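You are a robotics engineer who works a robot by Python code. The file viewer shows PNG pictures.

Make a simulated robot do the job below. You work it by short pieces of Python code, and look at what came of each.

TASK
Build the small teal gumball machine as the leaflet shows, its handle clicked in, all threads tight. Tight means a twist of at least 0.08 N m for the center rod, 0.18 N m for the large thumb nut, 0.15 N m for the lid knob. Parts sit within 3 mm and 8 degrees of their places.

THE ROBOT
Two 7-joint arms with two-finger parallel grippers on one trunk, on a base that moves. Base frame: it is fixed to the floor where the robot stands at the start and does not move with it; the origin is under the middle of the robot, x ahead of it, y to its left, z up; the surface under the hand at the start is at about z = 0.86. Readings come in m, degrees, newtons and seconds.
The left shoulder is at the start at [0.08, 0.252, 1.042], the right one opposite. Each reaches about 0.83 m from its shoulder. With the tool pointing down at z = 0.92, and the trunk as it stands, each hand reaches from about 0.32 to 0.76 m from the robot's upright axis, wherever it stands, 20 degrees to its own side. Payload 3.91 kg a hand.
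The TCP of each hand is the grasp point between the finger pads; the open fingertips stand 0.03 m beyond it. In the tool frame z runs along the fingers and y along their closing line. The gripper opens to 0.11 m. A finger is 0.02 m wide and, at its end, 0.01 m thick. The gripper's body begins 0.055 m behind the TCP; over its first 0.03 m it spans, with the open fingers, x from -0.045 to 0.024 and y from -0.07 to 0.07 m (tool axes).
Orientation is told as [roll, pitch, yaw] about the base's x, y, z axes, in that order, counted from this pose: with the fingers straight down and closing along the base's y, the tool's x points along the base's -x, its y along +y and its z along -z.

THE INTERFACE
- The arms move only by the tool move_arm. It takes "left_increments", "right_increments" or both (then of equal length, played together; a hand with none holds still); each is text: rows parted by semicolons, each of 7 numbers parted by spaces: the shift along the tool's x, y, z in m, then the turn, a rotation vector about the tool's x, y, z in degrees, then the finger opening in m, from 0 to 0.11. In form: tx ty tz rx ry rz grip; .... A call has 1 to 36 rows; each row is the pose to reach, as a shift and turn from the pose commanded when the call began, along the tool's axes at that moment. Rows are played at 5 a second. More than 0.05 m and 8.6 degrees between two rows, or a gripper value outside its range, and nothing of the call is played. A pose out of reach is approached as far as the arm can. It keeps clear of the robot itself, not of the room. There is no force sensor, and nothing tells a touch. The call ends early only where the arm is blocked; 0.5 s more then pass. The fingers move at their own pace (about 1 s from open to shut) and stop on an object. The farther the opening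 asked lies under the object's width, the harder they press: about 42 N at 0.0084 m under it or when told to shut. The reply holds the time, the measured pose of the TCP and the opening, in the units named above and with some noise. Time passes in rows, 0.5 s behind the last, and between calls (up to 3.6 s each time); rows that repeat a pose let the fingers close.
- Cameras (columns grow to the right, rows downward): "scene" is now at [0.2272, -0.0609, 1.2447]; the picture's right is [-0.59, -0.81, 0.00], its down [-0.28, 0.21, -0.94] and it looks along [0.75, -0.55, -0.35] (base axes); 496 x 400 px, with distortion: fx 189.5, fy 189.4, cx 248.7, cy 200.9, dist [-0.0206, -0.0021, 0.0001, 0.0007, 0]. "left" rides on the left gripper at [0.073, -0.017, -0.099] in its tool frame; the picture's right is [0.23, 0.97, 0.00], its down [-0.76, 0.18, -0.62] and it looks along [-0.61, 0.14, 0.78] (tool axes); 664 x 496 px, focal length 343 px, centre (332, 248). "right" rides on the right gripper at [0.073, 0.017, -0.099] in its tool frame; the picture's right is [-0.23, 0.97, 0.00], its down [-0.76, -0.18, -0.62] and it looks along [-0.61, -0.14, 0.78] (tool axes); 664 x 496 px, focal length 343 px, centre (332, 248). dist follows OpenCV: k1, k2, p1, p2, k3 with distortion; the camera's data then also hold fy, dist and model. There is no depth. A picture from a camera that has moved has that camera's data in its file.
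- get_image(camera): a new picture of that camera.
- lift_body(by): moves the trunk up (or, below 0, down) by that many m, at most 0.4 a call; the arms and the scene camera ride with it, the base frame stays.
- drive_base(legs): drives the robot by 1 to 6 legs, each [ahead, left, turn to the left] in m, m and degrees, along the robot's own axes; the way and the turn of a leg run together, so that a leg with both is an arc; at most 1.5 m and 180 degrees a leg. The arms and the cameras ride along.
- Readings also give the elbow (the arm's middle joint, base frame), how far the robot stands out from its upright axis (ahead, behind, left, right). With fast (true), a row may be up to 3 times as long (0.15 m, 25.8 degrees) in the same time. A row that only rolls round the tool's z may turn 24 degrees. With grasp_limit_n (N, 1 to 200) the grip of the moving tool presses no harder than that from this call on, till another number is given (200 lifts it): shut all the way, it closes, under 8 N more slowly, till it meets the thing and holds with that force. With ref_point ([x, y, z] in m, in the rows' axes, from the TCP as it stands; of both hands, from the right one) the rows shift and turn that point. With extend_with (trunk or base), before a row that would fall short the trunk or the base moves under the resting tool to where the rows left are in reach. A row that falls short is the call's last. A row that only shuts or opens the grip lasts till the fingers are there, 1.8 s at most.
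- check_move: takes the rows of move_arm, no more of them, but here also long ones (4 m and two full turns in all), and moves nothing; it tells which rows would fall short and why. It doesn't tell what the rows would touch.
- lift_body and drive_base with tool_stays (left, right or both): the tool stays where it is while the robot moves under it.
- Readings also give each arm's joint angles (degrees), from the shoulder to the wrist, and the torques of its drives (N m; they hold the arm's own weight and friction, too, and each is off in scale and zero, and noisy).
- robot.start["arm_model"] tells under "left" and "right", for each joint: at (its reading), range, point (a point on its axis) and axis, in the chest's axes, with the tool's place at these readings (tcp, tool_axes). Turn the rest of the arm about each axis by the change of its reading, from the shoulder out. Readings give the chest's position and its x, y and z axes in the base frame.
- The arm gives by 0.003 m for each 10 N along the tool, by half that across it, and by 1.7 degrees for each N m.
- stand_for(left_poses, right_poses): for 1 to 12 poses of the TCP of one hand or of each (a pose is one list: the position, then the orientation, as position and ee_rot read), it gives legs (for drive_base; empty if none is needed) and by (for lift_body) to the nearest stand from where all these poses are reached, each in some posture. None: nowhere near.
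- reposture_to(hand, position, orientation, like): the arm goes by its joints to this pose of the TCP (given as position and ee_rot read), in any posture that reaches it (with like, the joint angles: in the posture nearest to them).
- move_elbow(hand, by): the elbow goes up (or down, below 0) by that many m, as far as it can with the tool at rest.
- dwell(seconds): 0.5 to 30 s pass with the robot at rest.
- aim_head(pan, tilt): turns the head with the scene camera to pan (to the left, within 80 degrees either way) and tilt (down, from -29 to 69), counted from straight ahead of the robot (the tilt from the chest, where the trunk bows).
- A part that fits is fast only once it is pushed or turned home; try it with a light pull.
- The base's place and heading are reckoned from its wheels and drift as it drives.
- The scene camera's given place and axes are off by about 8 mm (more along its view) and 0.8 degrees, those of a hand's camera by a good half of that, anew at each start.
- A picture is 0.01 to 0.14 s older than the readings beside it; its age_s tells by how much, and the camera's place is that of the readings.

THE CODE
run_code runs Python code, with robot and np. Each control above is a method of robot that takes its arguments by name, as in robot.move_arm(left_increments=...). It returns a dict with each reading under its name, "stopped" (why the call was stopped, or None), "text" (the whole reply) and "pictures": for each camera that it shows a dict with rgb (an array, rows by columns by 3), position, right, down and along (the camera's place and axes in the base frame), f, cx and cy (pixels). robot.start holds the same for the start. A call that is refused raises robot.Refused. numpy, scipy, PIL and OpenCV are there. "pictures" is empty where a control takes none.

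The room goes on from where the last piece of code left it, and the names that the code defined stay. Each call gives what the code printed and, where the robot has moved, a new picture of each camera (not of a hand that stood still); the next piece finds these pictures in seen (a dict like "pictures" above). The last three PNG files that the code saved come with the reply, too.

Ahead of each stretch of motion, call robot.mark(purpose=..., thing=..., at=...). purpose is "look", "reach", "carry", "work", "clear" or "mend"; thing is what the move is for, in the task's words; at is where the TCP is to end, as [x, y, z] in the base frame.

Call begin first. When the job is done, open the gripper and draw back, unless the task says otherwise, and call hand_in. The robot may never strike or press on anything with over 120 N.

Request:
begin()

```text
The code runs in /workdir/runs/start0.
time_s: 0.0
left_position: [0.3411, 0.1331, 1.1363]
left_ee_rot: [0.0, 0.1, 0.0]
left_grip_width: 0.1101
left_joint angles: [148.2, 31.6, -62.6, 113.0, 128.8, -115.2, 95.8]
left_joint torques: [12.87, -0.05, 5.78, -3.08, 0.06, -0.02, -0.01]
left_elbow: [0.346, 0.4041, 1.1787]
right_position: [0.3872, -0.1938, 1.1312]
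right_ee_rot: [0.0, 0.0, 0.0]
right_grip_width: 0.11
right_joint angles: [151.2, 42.2, -71.7, 109.7, -55.0, 115.2, -100.9]
right_joint torques: [18.79, -2.5, 5.74, -1.07, 0.02, 0.01, -0.02]
right_elbow: [0.3081, -0.4539, 1.1739]
trunk travel left (down, up): [-0.303, 0.211]
robot x, y, heading: [0.0011, 0.002, -0.1]
stands out: [0.432, 0.315, 0.477, 0.527]
chest position: [0.0644, -0.0003, 1.0528]
chest axes: [[0.8343, 0.0, -0.5513], [0.0, 1.0, 0.0], [0.5513, 0.0, 0.8343]]
head pan, tilt: [-36.3, 20.7]
at 0 s; pictures: scene, right, left
```

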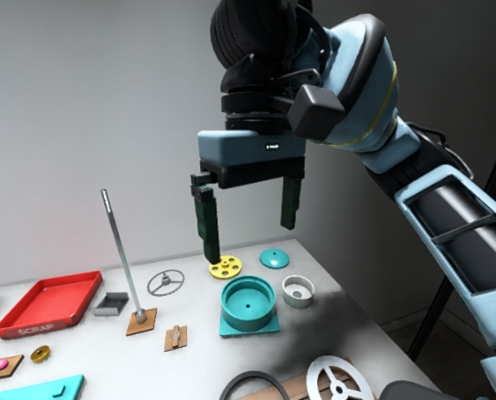

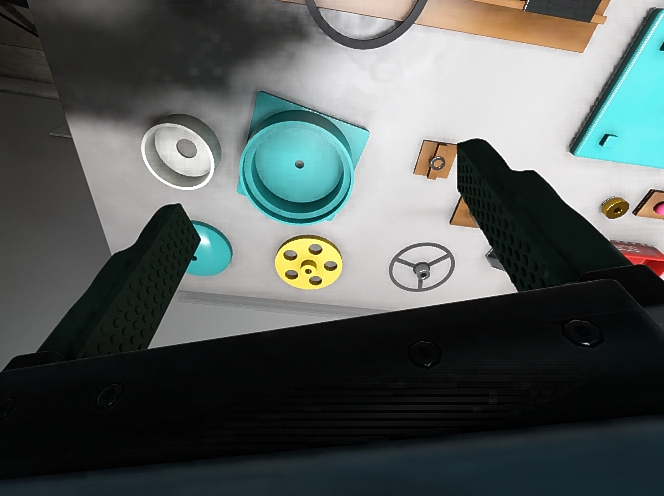

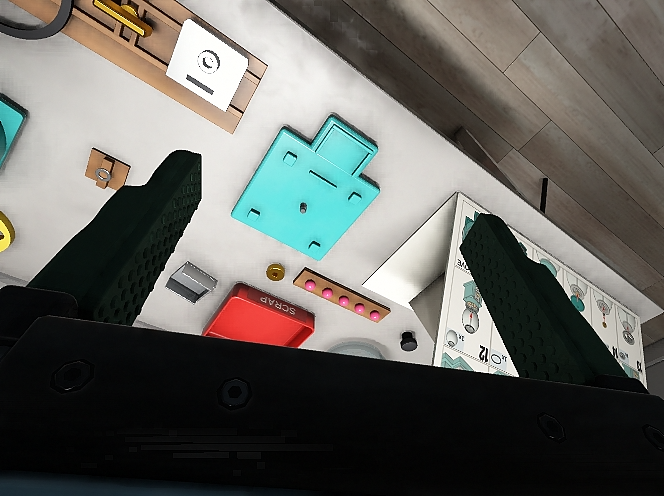

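```python
import numpy as np, cv2, json
from PIL import Image
print(robot.start.keys())
for k,v in robot.start.items():
    if k not in('pictures','text'): print(k,v)
for c,p in robot.start['pictures'].items():
    print(c,{k:v for k,v in p.items() if k!='rgb'})
print([m for m in dir(robot) if not m.startswith('_')])
def save(p,name,s=2,crop=None):
    im=p['rgb'] if isinstance(p,dict) else p
    if crop is not None:
        x0,y0,x1,y1=crop; im=im[y0:y1,x0:x1]
    Image.fromarray(np.ascontiguousarray(im)).resize((int(im.shape[1]*s),int(im.shape[0]*s)),Image.LANCZOS).save(name)
save(robot.start['pictures']['left'],'l.png',2)
save(robot.start['pictures']['right'],'r.png',2)
save(robot.start['pictures']['scene'],'s.png',2.5)
```

```text
dict_keys(['stopped', 'text', 'time_s', 'left_position', 'left_ee_rot', 'left_grip_width', 'left_joint angles', 'left_joint torques', 'left_elbow', 'right_position', 'right_ee_rot', 'right_grip_width', 'right_joint angles', 'right_joint torques', 'right_elbow', 'trunk travel left (down, up)', 'robot x, y, heading', 'stands out', 'chest position', 'chest axes', 'head pan, tilt', 'pictures', 'arm_model'])
stopped None
time_s 0.0
left_position [0.3411, 0.1331, 1.1363]
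left_ee_rot [0.0, 0.1, 0.0]
left_grip_width 0.1101
left_joint angles [148.2, 31.6, -62.6, 113.0, 128.8, -115.2, 95.8]
left_joint torques [12.87, -0.05, 5.78, -3.08, 0.06, -0.02, -0.01]
left_elbow [0.346, 0.4041, 1.1787]
right_position [0.3872, -0.1938, 1.1312]
right_ee_rot [0.0, 0.0, 0.0]
right_grip_width 0.11
right_joint angles [151.2, 42.2, -71.7, 109.7, -55.0, 115.2, -100.9]
right_joint torques [18.79, -2.5, 5.74, -1.07, 0.02, 0.01, -0.02]
right_elbow [0.3081, -0.4539, 1.1739]
trunk travel left (down, up) [-0.303, 0.211]
robot x, y, heading [0.0011, 0.002, -0.1]
stands out [0.432, 0.315, 0.477, 0.527]
chest position [0.0644, -0.0003, 1.0528]
chest axes [[0.8343, 0.0, -0.5513], [0.0, 1.0, 0.0], [0.5513, 0.0, 0.8343]]
head pan, tilt [-36.3, 20.7]
arm_model {'left': {'at': [148.19, 31.61, -62.58, 113.01, 128.84, -115.17, 95.76], 'range': [[-66.0, 170.0], [-23.0, 147.0], [-147.0, 147.0], [2.0, 144.0], [-164.0, 164.0], [-115.0, 115.0], [-172.0, 172.0]], 'point': [[0.02, 0.182, 0.0], [0.02, 0.252, 0.0], [0.0648, 0.3043, 0.0722], [0.165, 0.4038, 0.26], [0.1452, 0.3208, 0.3174], [0.0805, 0.1327, 0.381], [0.1108, 0.1327, 0.3351]], 'axis': [[0.0, -1.0, 0.0], [-0.8498, 0.0, 0.5272], [-0.4489, -0.5242, -0.7237], [0.8815, -0.3922, -0.2628], [0.3099, 0.9007, -0.3045], [-0.8302, 0.1004, -0.5483], [-0.5511, -0.0004, 0.8344]], 'slides': [False, False, False, False, False, False, False], 'tcp': [0.1852, 0.1328, 0.2224], 'tool_axes': [[-0.8344, -0.0001, -0.5511], [-0.0003, 1.0, 0.0003], [0.5511, 0.0004, -0.8344]]}, 'right': {'at': [151.21, 42.19, -71.66, 109.73, -55.02, 115.16, -100.93], 'range': [[-66.0, 170.0], [-23.0, 147.0], [-147.0, 147.0], [2.0, 144.0], [-164.0, 164.0], [-115.0, 115.0], [-172.0, 172.0]], 'point': [[0.02, -0.182, 0.0], [0.02, -0.252, 0.0], [0.0556, -0.3191, 0.0648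], [0.1397, -0.4544, 0.2374], [0.1411, -0.3789, 0.3071], [0.1221, -0.1932, 0.401], [0.1524, -0.1932, 0.3551]], 'axis': [[0.0, -1.0, 0.0], [0.8764, 0.0, -0.4816], [0.3568, -0.6716, 0.6493], [-0.9336, -0.2331, 0.272], [-0.091, 0.8887, 0.4493], [-0.8191, 0.1898, -0.5413], [0.5513, -0.0002, -0.8343]], 'slides': [False, False, False, False, False, False, False], 'tcp': [0.2269, -0.1933, 0.2424], 'tool_axes': [[-0.8343, 0.0002, -0.5513], [0.0003, 1.0, 0.0], [0.5513, -0.0002, -0.8343]]}}
scene {'position': array([ 0.2272, -0.0609,  1.2447]), 'right': array([-0.592, -0.806,  0.   ]), 'down': array([-0.2848,  0.2092, -0.9355]), 'along': array([ 0.754 , -0.5538, -0.3533]), 'f': 189.5, 'cx': 248.7, 'cy': 200.9, 'fy': 189.4, 'dist': array([-0.0206, -0.0021,  0.0001,  0.0007,  0.    ]), 'model': 'radial', 'age_s': 0.022}
right {'position': array([ 0.3132, -0.1752,  1.2297]), 'right': array([2.272e-01, 9.738e-01, 3.000e-04]), 'down': array([ 0.7621, -0.1781,  0.6225]), 'along': array([ 0.6062, -0.1413, -0.7827]), 'f': 343.4, 'cx': 332.0, 'cy': 248.0, 'age_s': 0.043}
left {'position': array([0.2667, 0.1148, 1.2335]), 'right': array([-2.282e-01,  9.736e-01, -1.000e-04]), 'down': array([0.7618, 0.1785, 0.6227]), 'along': array([ 0.6064,  0.1421, -0.7824]), 'f': 343.4, 'cx': 332.0, 'cy': 248.0, 'age_s': 0.017}
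['Refused', 'start']
at 0 s; pictures: l.png, r.png, s.png
```

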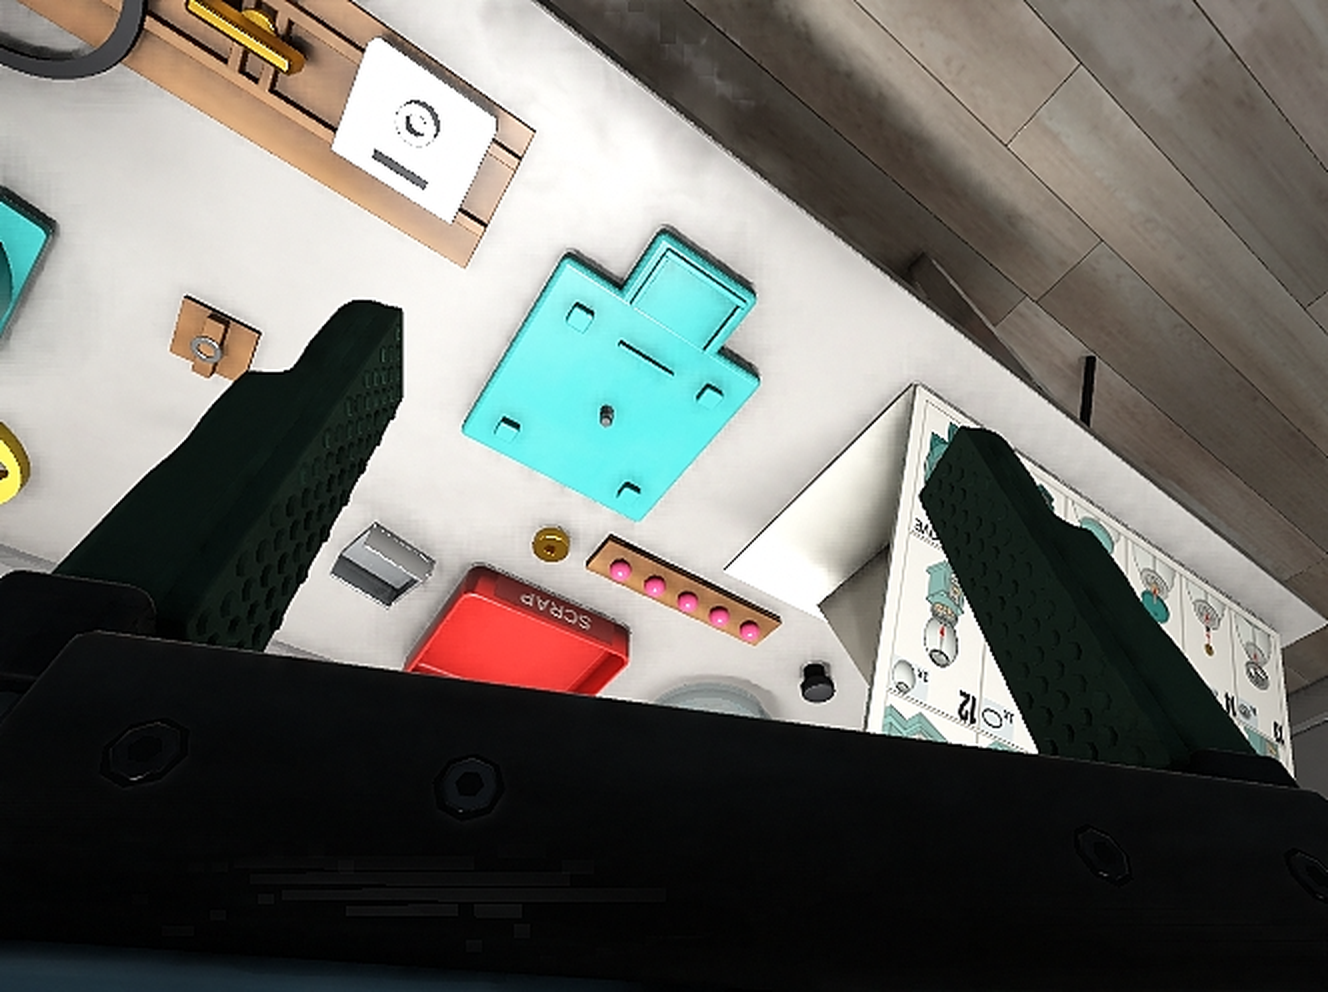

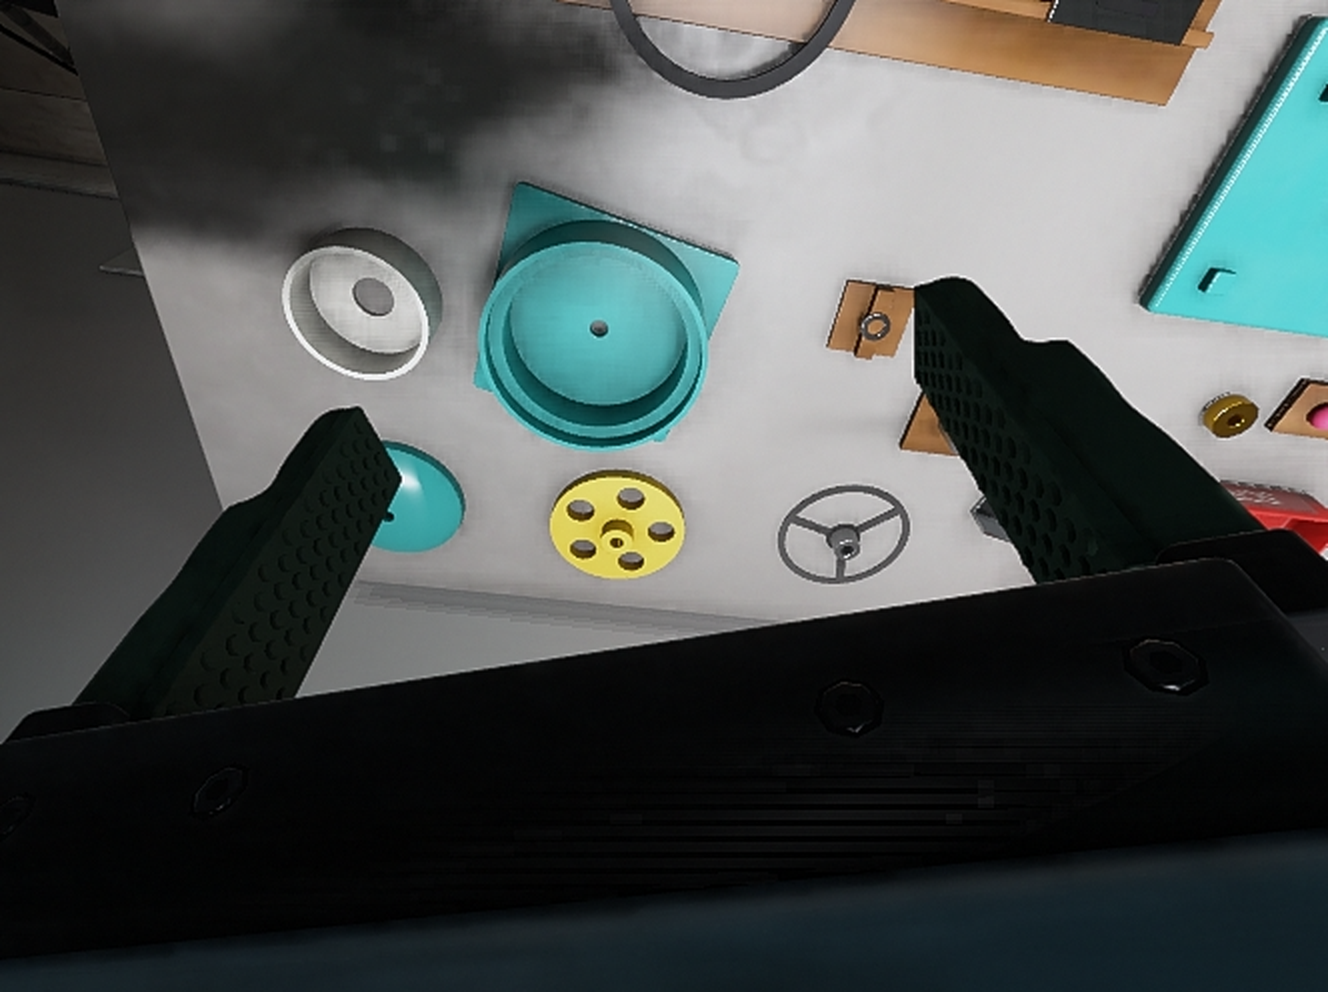

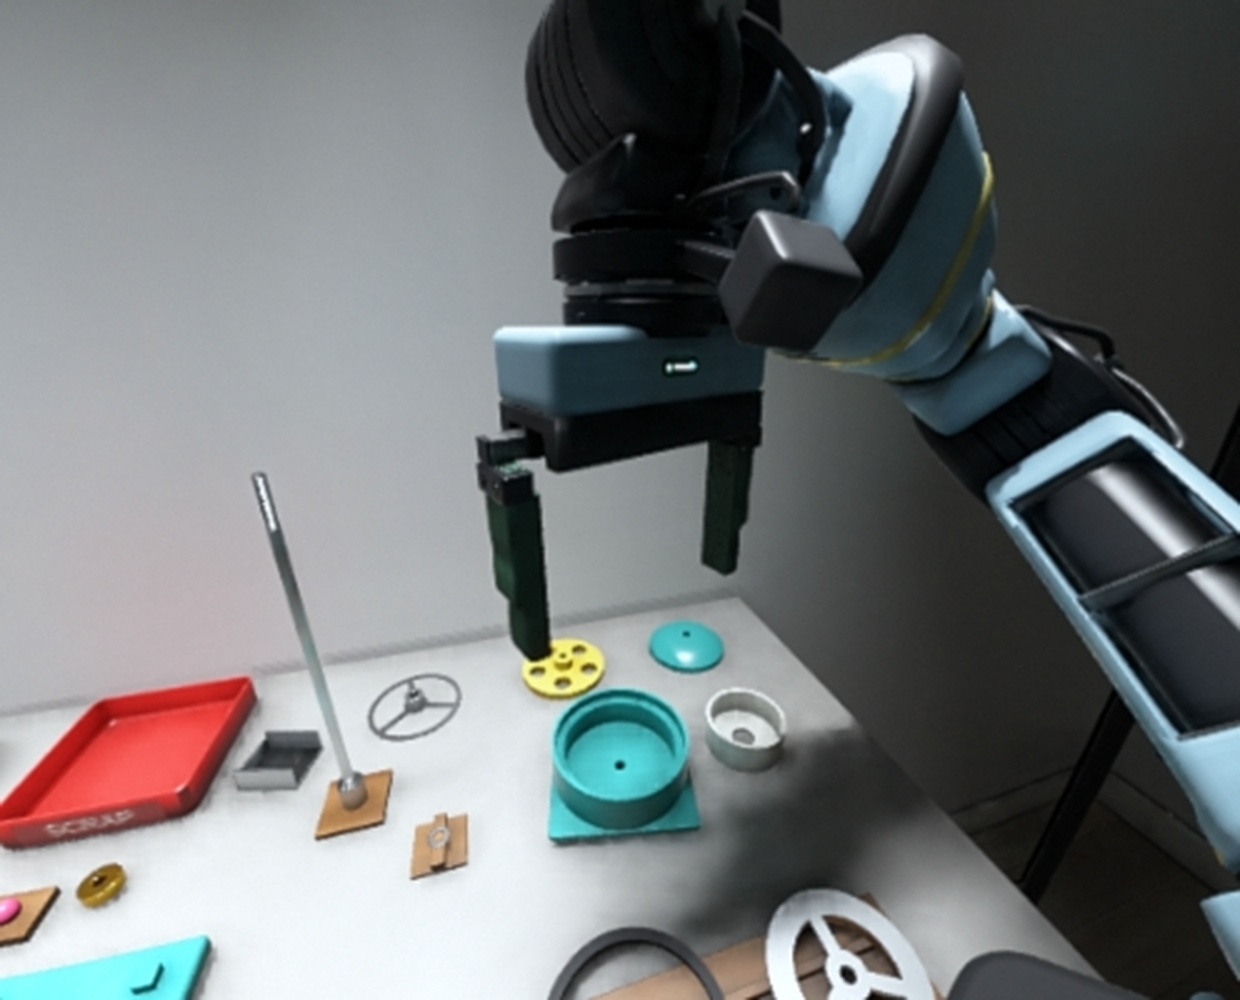

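```python
robot.mark(purpose="look",thing="parts and leaflet",at=[0.3411,0.1331,1.1363])
r=robot.aim_head(pan=0,tilt=50)
print(r['text'])
pA=robot.get_image(camera='scene')['pictures']['scene']
save(pA,'a.png',2.5)
r=robot.aim_head(pan=50,tilt=38)
pB=robot.get_image(camera='scene')['pictures']['scene']
save(pB,'b.png',2.5)
```

```text
time_s: 1.0
left_position: [0.341, 0.133, 1.1363]
left_ee_rot: [0.0, 0.1, 0.0]
left_grip_width: 0.1101
left_joint angles: [148.2, 31.6, -62.6, 113.0, 128.8, -115.2, 95.8]
left_joint torques: [12.67, -0.07, 5.87, -3.14, 0.04, 0.0, 0.02]
left_elbow: [0.346, 0.4041, 1.1787]
right_position: [0.3871, -0.1937, 1.1312]
right_ee_rot: [0.0, 0.0, 0.0]
right_grip_width: 0.11
right_joint angles: [151.2, 42.2, -71.7, 109.7, -55.0, 115.2, -100.9]
right_joint torques: [19.34, -2.75, 5.84, -1.05, 0.03, 0.05, 0.01]
right_elbow: [0.3081, -0.4539, 1.1739]
trunk travel left (down, up): [-0.303, 0.211]
robot x, y, heading: [0.0011, 0.002, -0.1]
stands out: [0.432, 0.315, 0.477, 0.526]
chest position: [0.0644, -0.0003, 1.0528]
chest axes: [[0.8343, 0.0, -0.5513], [0.0, 1.0, 0.0], [0.5513, 0.0, 0.8343]]
head pan, tilt: [-36.3, 20.7]
cut short: leg 1
at 2 s; pictures: scene, a.png, b.png
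```

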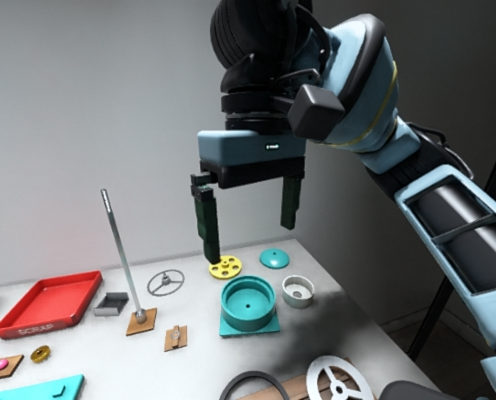

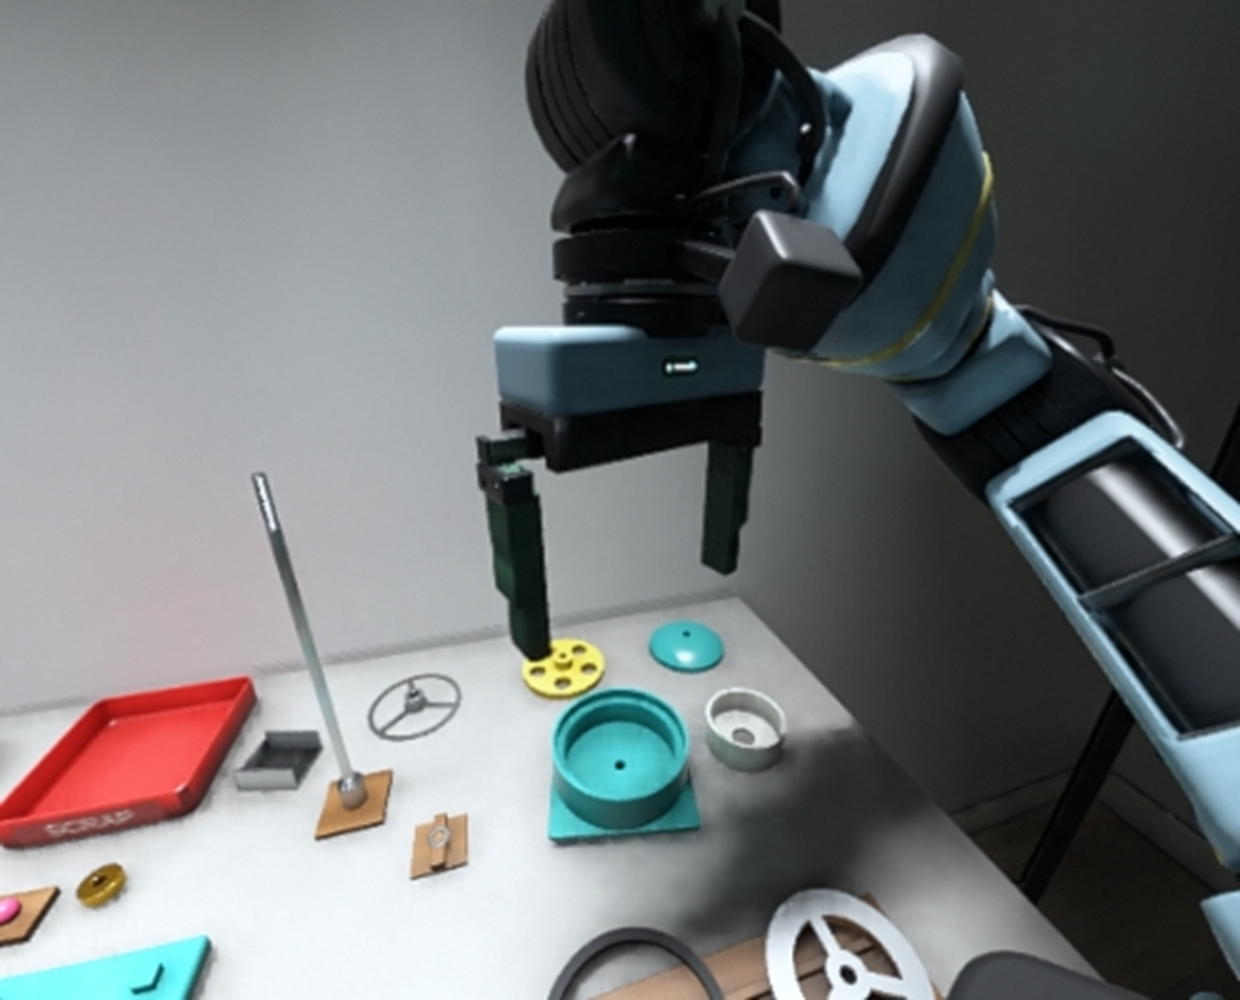

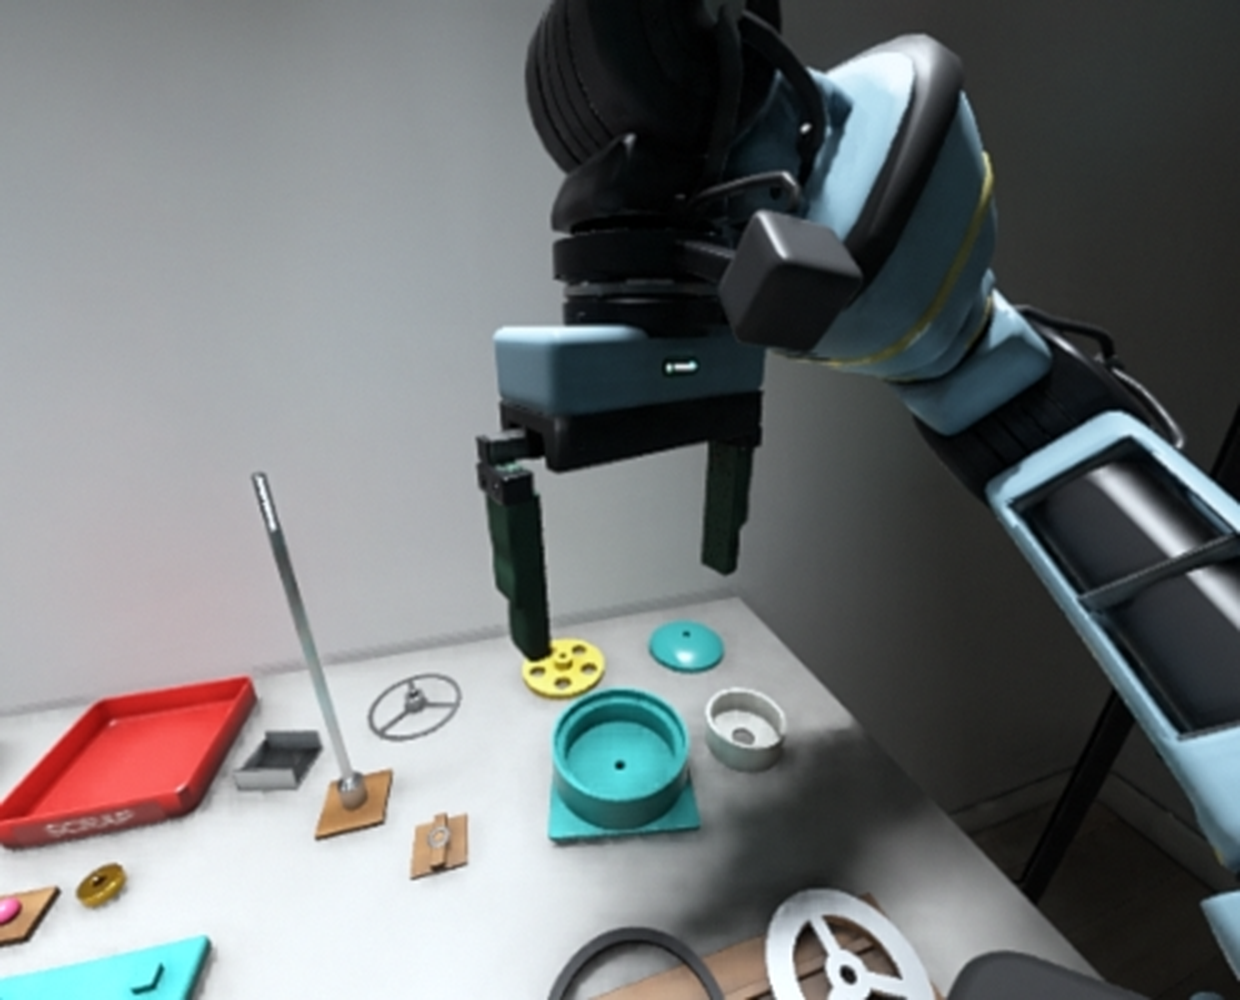

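```python
print({k:v for k,v in r.items() if k not in('pictures',)})
```

```text
{'stopped': None, 'text': 'time_s: 2.0\nleft_position: [0.3411, 0.1331, 1.1363]\nleft_ee_rot: [0.0, 0.1, 0.0]\nleft_grip_width: 0.1101\nleft_joint angles: [148.2, 31.6, -62.6, 113.0, 128.8, -115.2, 95.8]\nleft_joint torques: [12.83, -0.19, 5.65, -3.24, 0.05, -0.01, 0.01]\nleft_elbow: [0.346, 0.4041, 1.1787]\nright_position: [0.3872, -0.1938, 1.1312]\nright_ee_rot: [0.0, 0.0, 0.0]\nright_grip_width: 0.11\nright_joint angles: [151.2, 42.2, -71.7, 109.7, -55.0, 115.2, -100.9]\nright_joint torques: [18.8, -2.89, 5.56, -0.75, 0.03, -0.05, 0.0]\nright_elbow: [0.3081, -0.4539, 1.1739]\ntrunk travel left (down, up): [-0.303, 0.211]\nrobot x, y, heading: [0.0011, 0.002, -0.1]\nstands out: [0.432, 0.315, 0.477, 0.527]\nchest position: [0.0644, -0.0003, 1.0528]\nchest axes: [[0.8343, 0.0, -0.5513], [0.0, 1.0, 0.0], [0.5513, 0.0, 0.8343]]\nhead pan, tilt: [-36.3, 20.7]\ncut short: leg 1', 'time_s': 2.0, 'left_position': [0.3411, 0.1331, 1.1363], 'left_ee_rot': [0.0, 0.1, 0.0], 'left_grip_width': 0.1101, 'left_joint angles': [148.2, 31.6, -62.6, 113.0, 128.8, -115.2, 95.8], 'left_joint torques': [12.83, -0.19, 5.65, -3.24, 0.05, -0.01, 0.01], 'left_elbow': [0.346, 0.4041, 1.1787], 'right_position': [0.3872, -0.1938, 1.1312], 'right_ee_rot': [0.0, 0.0, 0.0], 'right_grip_width': 0.11, 'right_joint angles': [151.2, 42.2, -71.7, 109.7, -55.0, 115.2, -100.9], 'right_joint torques': [18.8, -2.89, 5.56, -0.75, 0.03, -0.05, 0.0], 'right_elbow': [0.3081, -0.4539, 1.1739], 'trunk travel left (down, up)': [-0.303, 0.211], 'robot x, y, heading': [0.0011, 0.002, -0.1], 'stands out': [0.432, 0.315, 0.477, 0.527], 'chest position': [0.0644, -0.0003, 1.0528], 'chest axes': [[0.8343, 0.0, -0.5513], [0.0, 1.0, 0.0], [0.5513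, 0.0, 0.8343]], 'head pan, tilt': [-36.3, 20.7], 'cut short': 'leg 1'}
at 2 s; pictures: none, as the robot has not moved
```

```python
from scipy.spatial.transform import Rotation as Rot, Slerp
R0=np.diag([-1.,1,-1])
def Rof(rpy): return Rot.from_euler('xyz',rpy,degrees=True).as_matrix()@R0
def rpyof(R): return Rot.from_matrix(R@R0.T).as_euler('xyz',degrees=True)
def camR(p): return np.array([p['right'],p['down'],p['along']]).T
def Kof(p): return np.array([[p['f'],0,p['cx']],[0,p.get('fy',p['f']),p['cy']],[0,0,1.]])
def ray(p,u,v):
    if 'dist' in p and p['dist'] is not None:
        x,y=cv2.undistortPoints(np.array([[[u,v]]],float),Kof(p),np.array(p['dist']))[0,0]
    else:
        x,y=(u-p['cx'])/p['f'],(v-p['cy'])/p['f']
    d=camR(p)@np.array([x,y,1.]); return d/np.linalg.norm(d)
def hit(p,u,v,z=0.86):
    d=ray(p,u,v); o=np.array(p['position']); return o+d*(z-o[2])/d[2]
def proj(p,P):
    P=np.atleast_2d(np.array(P,float)); c=(P-np.array(p['position']))@camR(p)
    x=c[:,0]/c[:,2]; y=c[:,1]/c[:,2]
    if 'dist' in p and p['dist'] is not None:
        k1,k2,p1,p2,k3=p['dist']; r2=x*x+y*y; s=1+k1*r2+k2*r2**2+k3*r2**3
        x,y=x*s+2*p1*x*y+p2*(r2+2*x*x), y*s+p1*(r2+2*y*y)+2*p2*x*y
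    uv=np.stack([x*p['f']+p['cx'],y*p.get('fy',p['f'])+p['cy']],1)
    uv[c[:,2]<=0.005]=-1e4
    return uv
def tri(obs):
    A=np.zeros((3,3));b=np.zeros(3)
    for p,u,v in obs:
        d=ray(p,u,v);M=np.eye(3)-np.outer(d,d);A+=M;b+=M@np.array(p['position'])
    X=np.linalg.solve(A,b)
    return X,[np.round(proj(p,X)[0]-[u,v],1) for p,u,v in obs]
def topview(p,xr,yr,z=0.86,res=0.001,grid=0.05):
    # up = +x, right = -y
    xs=np.arange(xr[1],xr[0],-res); ys=np.arange(yr[1],yr[0],-res)
    Y,X=np.meshgrid(ys,xs); P=np.stack([X.ravel(),Y.ravel(),np.full(X.size,z)],1)
    uv=proj(p,P).astype(np.float32)
    im=cv2.remap(p['rgb'],uv[:,0].reshape(X.shape),uv[:,1].reshape(X.shape),cv2.INTER_CUBIC)
    im=np.ascontiguousarray(im)
    if grid:
        ov=im.copy()
        for gx in np.arange(np.ceil(xr[0]/grid-1e-9),np.floor(xr[1]/grid+1e-9)+1)*grid:
            r_=int(round((xr[1]-gx)/res)); cv2.line(ov,(0,r_),(im.shape[1],r_),(255,0,255),1); cv2.putText(im,'%.3f'%gx,(2,r_-2),0,0.4,(255,60,0),1);cv2.putText(ov,'%.3f'%gx,(2,r_-2),0,0.4,(255,60,0),1)
        for gy in np.arange(np.ceil(yr[0]/grid-1e-9),np.floor(yr[1]/grid+1e-9)+1)*grid:
            c_=int(round((yr[1]-gy)/res)); cv2.line(ov,(c_,0),(c_,im.shape[0]),(255,0,255),1); cv2.putText(im,'%.3f'%gy,(c_+2,12),0,0.4,(255,60,0),1);cv2.putText(ov,'%.3f'%gy,(c_+2,12),0,0.4,(255,60,0),1)
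        im=cv2.addWeighted(im,0.7,ov,0.3,0)
    return im
P0=robot.start['pictures']
for c in ['left','right','scene']:
    Image.fromarray(topview(P0[c],(0.1,0.9),(-0.7,0.7),res=0.001,grid=0.1)).save('t_%s.png'%c)
```

```text
at 2 s; pictures: t_left.png, t_right.png, t_scene.png
```

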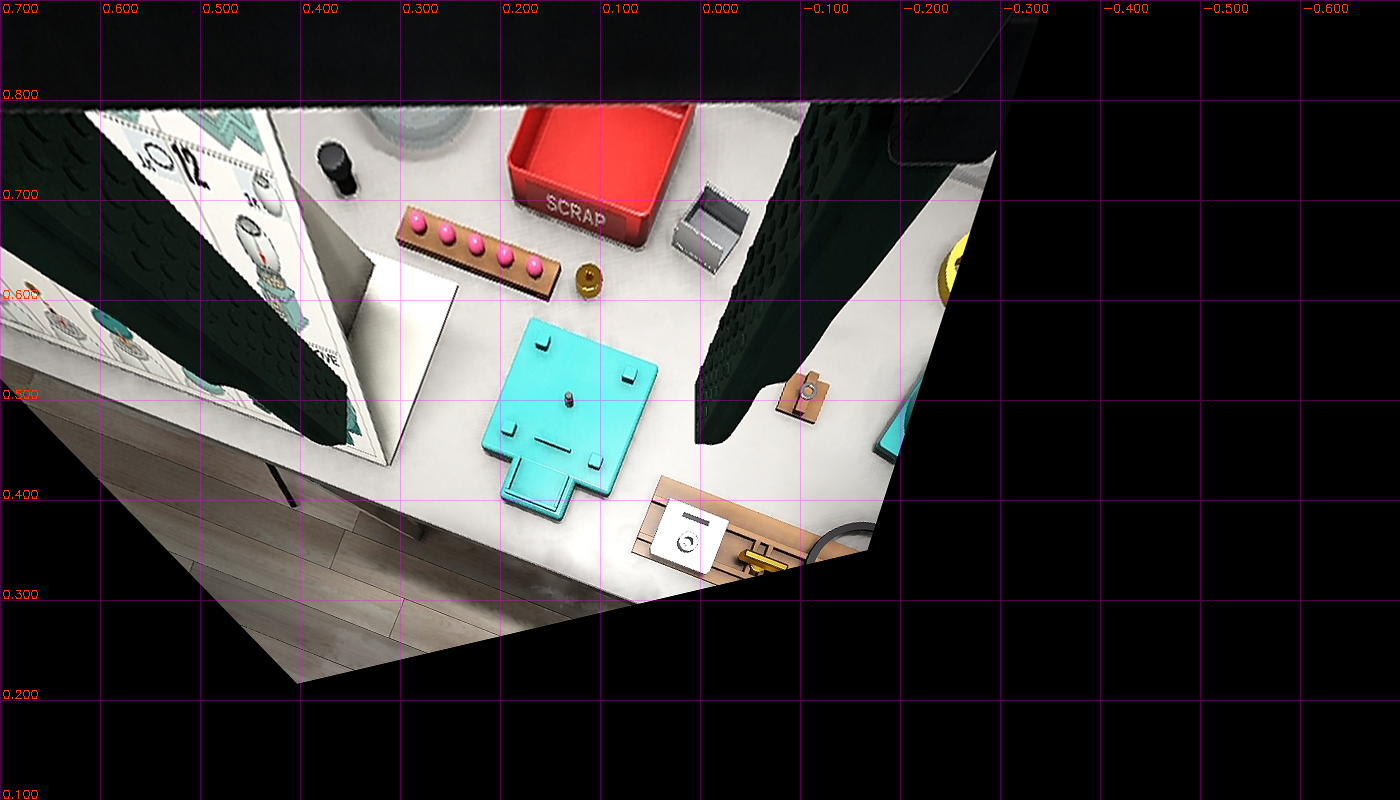

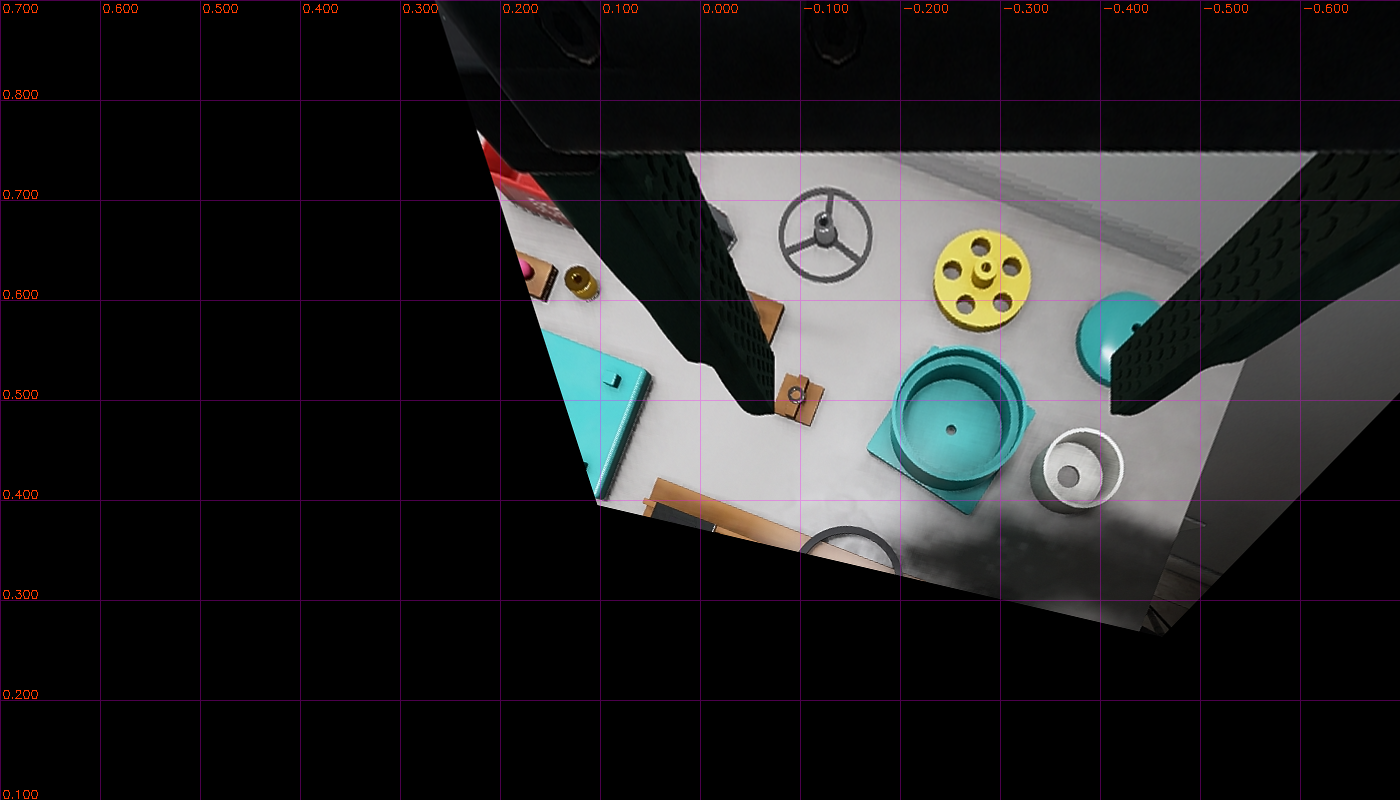

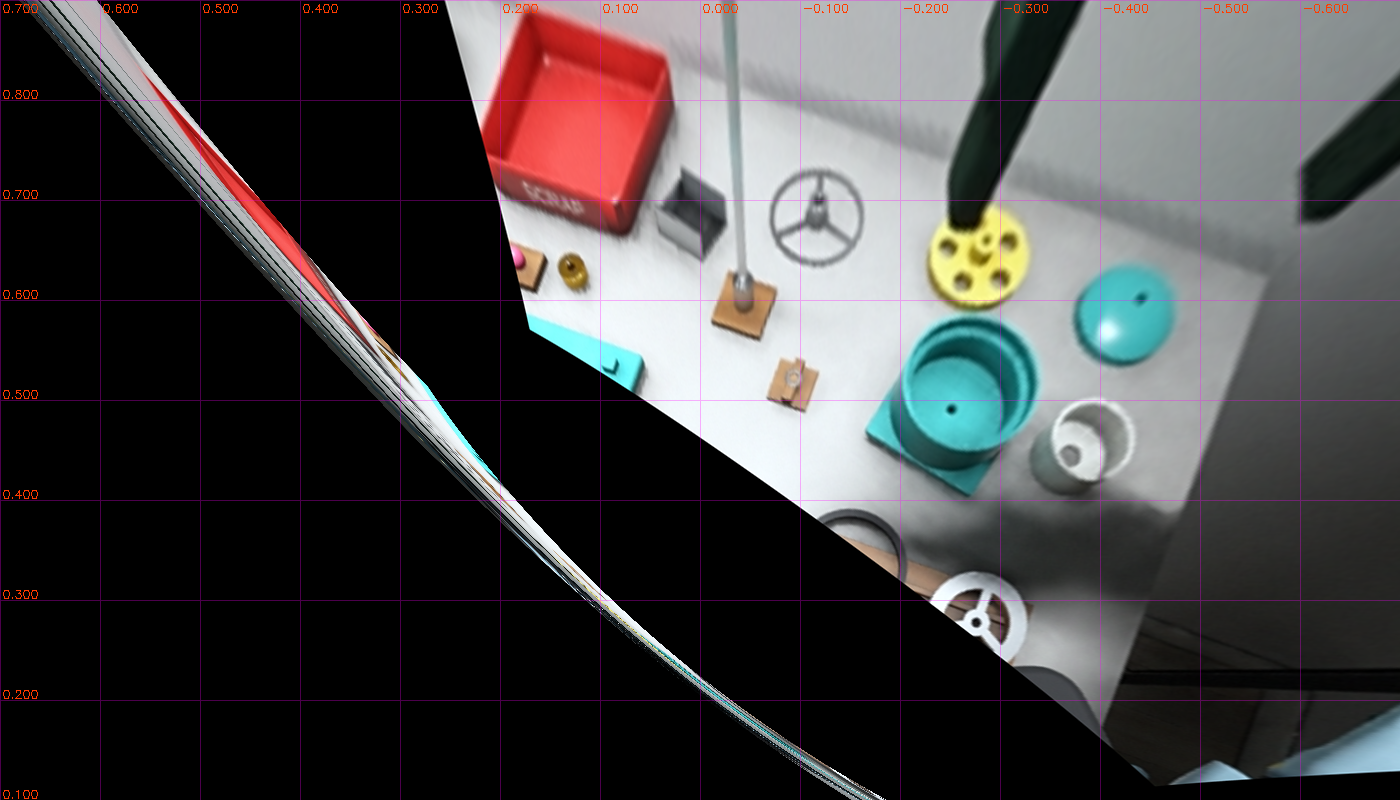

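```python
last=robot.start
CMD={h:[np.array(last[h+'_position'],float),Rof(last[h+'_ee_rot']),0.11] for h in('left','right')}
def meas(h,r=None):
    r=r or last
    return np.array(r[h+'_position'],float),Rof(r[h+'_ee_rot'])
def sync(h):
    CMD[h][0],CMD[h][1]=meas(h)
def brief(r,hs=('left','right')):
    for h in hs:
        p,R=meas(h,r)
        print(h,'pos',r[h+'_position'],'rot',r[h+'_ee_rot'],'grip',r[h+'_grip_width'],'| err mm',np.round((p-CMD[h][0])*1000,1),'deg',np.round(Rot.from_matrix(R@CMD[h][1].T).as_rotvec(degrees=True),2))
        print('   q',r[h+'_joint angles'],'tau',r[h+'_joint torques'],'elbow',r[h+'_elbow'])
    known=('stopped','text','time_s','pictures','trunk travel left (down, up)','robot x, y, heading','stands out','chest position','chest axes','head pan, tilt')
    extra={k:v for k,v in r.items() if k not in known and not any(k==h+'_'+s for h in('left','right') for s in('position','ee_rot','grip_width','joint angles','joint torques','elbow'))}
    print('t',r['time_s'],'stopped',r['stopped'],extra,'chest',r.get('chest position'),'base',r.get('robot x, y, heading'))
def plan(h,wps,v=0.04,w=8.0,ease=True,start=None):
    """wps: list of (pos,R,grip); None keeps. Returns list of poses, one flowing path with rounded corners left to the caller."""
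    p,R,g=start or CMD[h]
    nodes=[(np.array(p,float),R,g)]
    for wp in wps:
        p=nodes[-1][0] if wp[0] is None else np.array(wp[0],float)
        R=nodes[-1][1] if wp[1] is None else (Rof(wp[1]) if np.ndim(wp[1])==1 else wp[1])
        g=nodes[-1][2] if wp[2] is None else wp[2]
        nodes.append((p,R,g))
    L=[]
    for k,(a,b) in enumerate(zip(nodes[:-1],nodes[1:])):
        vv=wps[k][3] if len(wps[k])>3 else v
        rv=Rot.from_matrix(a[1].T@b[1]).as_rotvec(degrees=True)
        L.append(max(np.linalg.norm(b[0]-a[0])/vv,np.linalg.norm(rv)/w,1e-3))
    S=np.r_[0,np.cumsum(L)];T=S[-1]
    if ease and T>2:
        n=int(np.ceil(T+1)); sp=np.ones(n); sp[0]=sp[-1]=0.5
    else:
        n=int(np.ceil(T)); sp=np.ones(n)
    s=np.cumsum(sp)/sp.sum()*T
    out=[]
    for si in s:
        k=min(np.searchsorted(S,si-1e-9)-1,len(L)-1);k=max(k,0)
        f=np.clip((si-S[k])/L[k],0,1);a,b=nodes[k],nodes[k+1]
        rv=Rot.from_matrix(a[1].T@b[1]).as_rotvec()
        out.append((a[0]+(b[0]-a[0])*f,a[1]@Rot.from_rotvec(rv*f).as_matrix(),a[2]+(b[2]-a[2])*f))
    return out
def rows(h,poses):
    p0,R0_,_=CMD[h];out=[]
    for p,R,g in poses:
        t=R0_.T@(p-p0);rv=Rot.from_matrix(R0_.T@R).as_rotvec(degrees=True)
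        out.append('%.5f %.5f %.5f %.3f %.3f %.3f %.4f'%(*t,*rv,np.clip(g,0,0.11)))
    return '; '.join(out)
PICS=[]
def play(left=None,right=None,quiet=False,**kw):
    global last
    d={h:list(x) for h,x in(('left',left),('right',right)) if x}
    n=max(len(x) for x in d.values())
    for h in d: d[h]+= [d[h][-1]]*(n-len(d[h]))
    for i in range(0,n,36):
        a={h+'_increments':rows(h,d[h][i:i+36]) for h in d}
        last=robot.move_arm(**a,**kw)
        for h in d:
            p,R,g=d[h][i:i+36][-1];CMD[h]=[p.copy(),R.copy(),g]
        PICS.append(last)
        bad=last['stopped'] or any('short' in k for k in last)
        if bad: print('!!',last['text'][-400:]);break
    if not quiet: brief(last,tuple(d))
    return last
def go(h,wps,v=0.04,w=8.0,hold=0,quiet=False,**kw):
    ps=plan(h,wps,v,w); ps+= [ps[-1]]*hold
    return play(**{h:ps},quiet=quiet,**kw)
def check(h,wps):
    ps=[];p,R,g=CMD[h]
    for wp in wps:
        p=p if wp[0] is None else np.array(wp[0],float); R=R if wp[1] is None else (Rof(wp[1]) if np.ndim(wp[1])==1 else wp[1]); ps.append((p,R,g))
    r=robot.check_move(**{h+'_increments':rows(h,ps)}); print(r['text']); return r
def snap(c): return robot.get_image(camera=c)['pictures'][c]
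pl=P0['left']
A=hit(pl,458,192);B=hit(pl,362,285);print(A,B)
ud=(B-A)/np.linalg.norm(B-A); nrm=np.array([-ud[1],ud[0],0])
d=ray(pl,433,365);o=pl['position'];X=o+d*((A-o)@nrm)/(d@nrm);print(X,(X-A)@ud,(X-A)[2],hit(pl,640,316))
# camera in tool frame
CT={}
for h in('left','right'):
    p,R=meas(h,robot.start);c=P0[h];CT[h]=(R.T@(c['position']-p),R.T@camR(c));print(CT[h])
```

```text
[0.43504788 0.31347843 0.86      ] [0.61577904 0.24345085 0.86      ]
[0.53062191 0.27644653 1.04509269] 0.10249759415261939 0.18509269465836697 [0.57979541 0.71012723 0.86      ]
(array([ 0.07456953, -0.0183    , -0.09707   ]), array([[ 2.28199478e-01, -7.60712024e-01, -6.07764621e-01],
       [ 9.73600000e-01,  1.78500000e-01,  1.42100000e-01],
       [ 4.98283781e-04, -6.24028643e-01,  7.81340441e-01]]))
(array([ 0.074 ,  0.0186, -0.0985]), array([[-2.272e-01, -7.621e-01, -6.062e-01],
       [ 9.738e-01, -1.781e-01, -1.413e-01],
       [-3.000e-04, -6.225e-01,  7.827e-01]]))
at 2 s; pictures: none, as the robot has not moved
```

```python
def tool_for_cam(h,cpos,target,row=140,up=np.array([0,0,1.])):
    a=np.array(target)-np.array(cpos);a/=np.linalg.norm(a)
    dn=up-a*(up@a);dn/=np.linalg.norm(dn)   # picture's down = world up (camera is upside down)
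    rt=np.cross(dn,a);Rc=np.array([rt,dn,a]).T
    ang=np.arctan((248-row)/343.4)
    Rc=Rc@Rot.from_rotvec([-ang,0,0]).as_matrix()
    R=Rc@np.linalg.inv(CT[h][1]); U,_,Vt=np.linalg.svd(R);R=U@Vt
    return np.array(cpos)-R@CT[h][0],R
LU=np.array([0.5*0.933,-0.5*0.361,0.866]);LR=np.array([-0.361,-0.933,0]);LN=np.cross(LR,LU);LO=np.array([0.435,0.3135,0.86])
print(LN)
LC=LO-0.21*LR+0.15*LU
for off in (0.0,0.08,0.15):
    p,R=tool_for_cam('left',LC+0.30*LN+off*LR,LC+0.02*LR,row=150)
    print(p,rpyof(R), (LC+0.02*LR-(p+R@CT['left'][0]))@(R@CT['left'][1]))
    check('left',[(p,R)])
```

```text
[-0.807978  0.312626  0.500405]
[0.44696124 0.52516772 1.10948852] [  9.91091474 -36.22334521 -41.98446368] [ 1.15468568e-05 -8.25311170e-02  2.89266965e-01]
every row is in reach
[0.42865197 0.48529825 1.11067743] [ 10.11119464 -36.76726836 -24.69722424] [ 1.17494170e-05 -8.39789153e-02  2.94341418e-01]
every row is in reach
[0.40482561 0.44850459 1.11500139] [ 10.86030187 -38.73193372 -11.57749694] [ 1.25563418e-05 -8.97464074e-02  3.14556156e-01]
every row is in reach
at 2 s; pictures: scene
```

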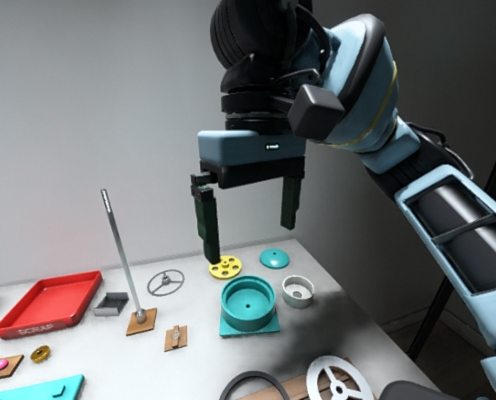

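```python
p,R=tool_for_cam('left',LC+0.29*LN+0.05*LR,LC+0.0*LR,row=150)
robot.mark(purpose="look",thing="leaflet",at=list(p))
go('left',[(p,R,0.11)],v=0.04)
L1=snap('left')
Image.fromarray(L1['rgb']).rotate(180).resize((1660,1240),Image.LANCZOS).save('l.png')
r=robot.aim_head(pan=10,tilt=45);print(r['head pan, tilt'],r['text'][-60:])
S1=snap('scene');save(S1,'s.png',2.5)
```

```text
left pos [0.4476, 0.508, 1.1043] rot [10.1, -36.8, -26.3] grip 0.1101 | err mm [ 0.7  1.4 -1. ] deg [-0.05 -0.18  0.13]
   q [132.7, 90.5, -59.2, 106.7, 96.7, -90.5, -4.5] tau [6.18, -1.97, 6.87, -0.47, -0.15, 0.65, 0.05] elbow [0.1033, 0.5852, 1.0598]
t 4.7 stopped None {"left joints allow a turn about the tool's z of": [160.0, -170.0]} chest [0.0657, -0.0003, 1.0522] base [0.0011, 0.002, -0.1]
[9.9, 44.9] .0, 0.0], [0.5521, 0.0, 0.8338]]
head pan, tilt: [9.9, 44.9]
at 6 s; pictures: scene, left, l.png, s.png
```

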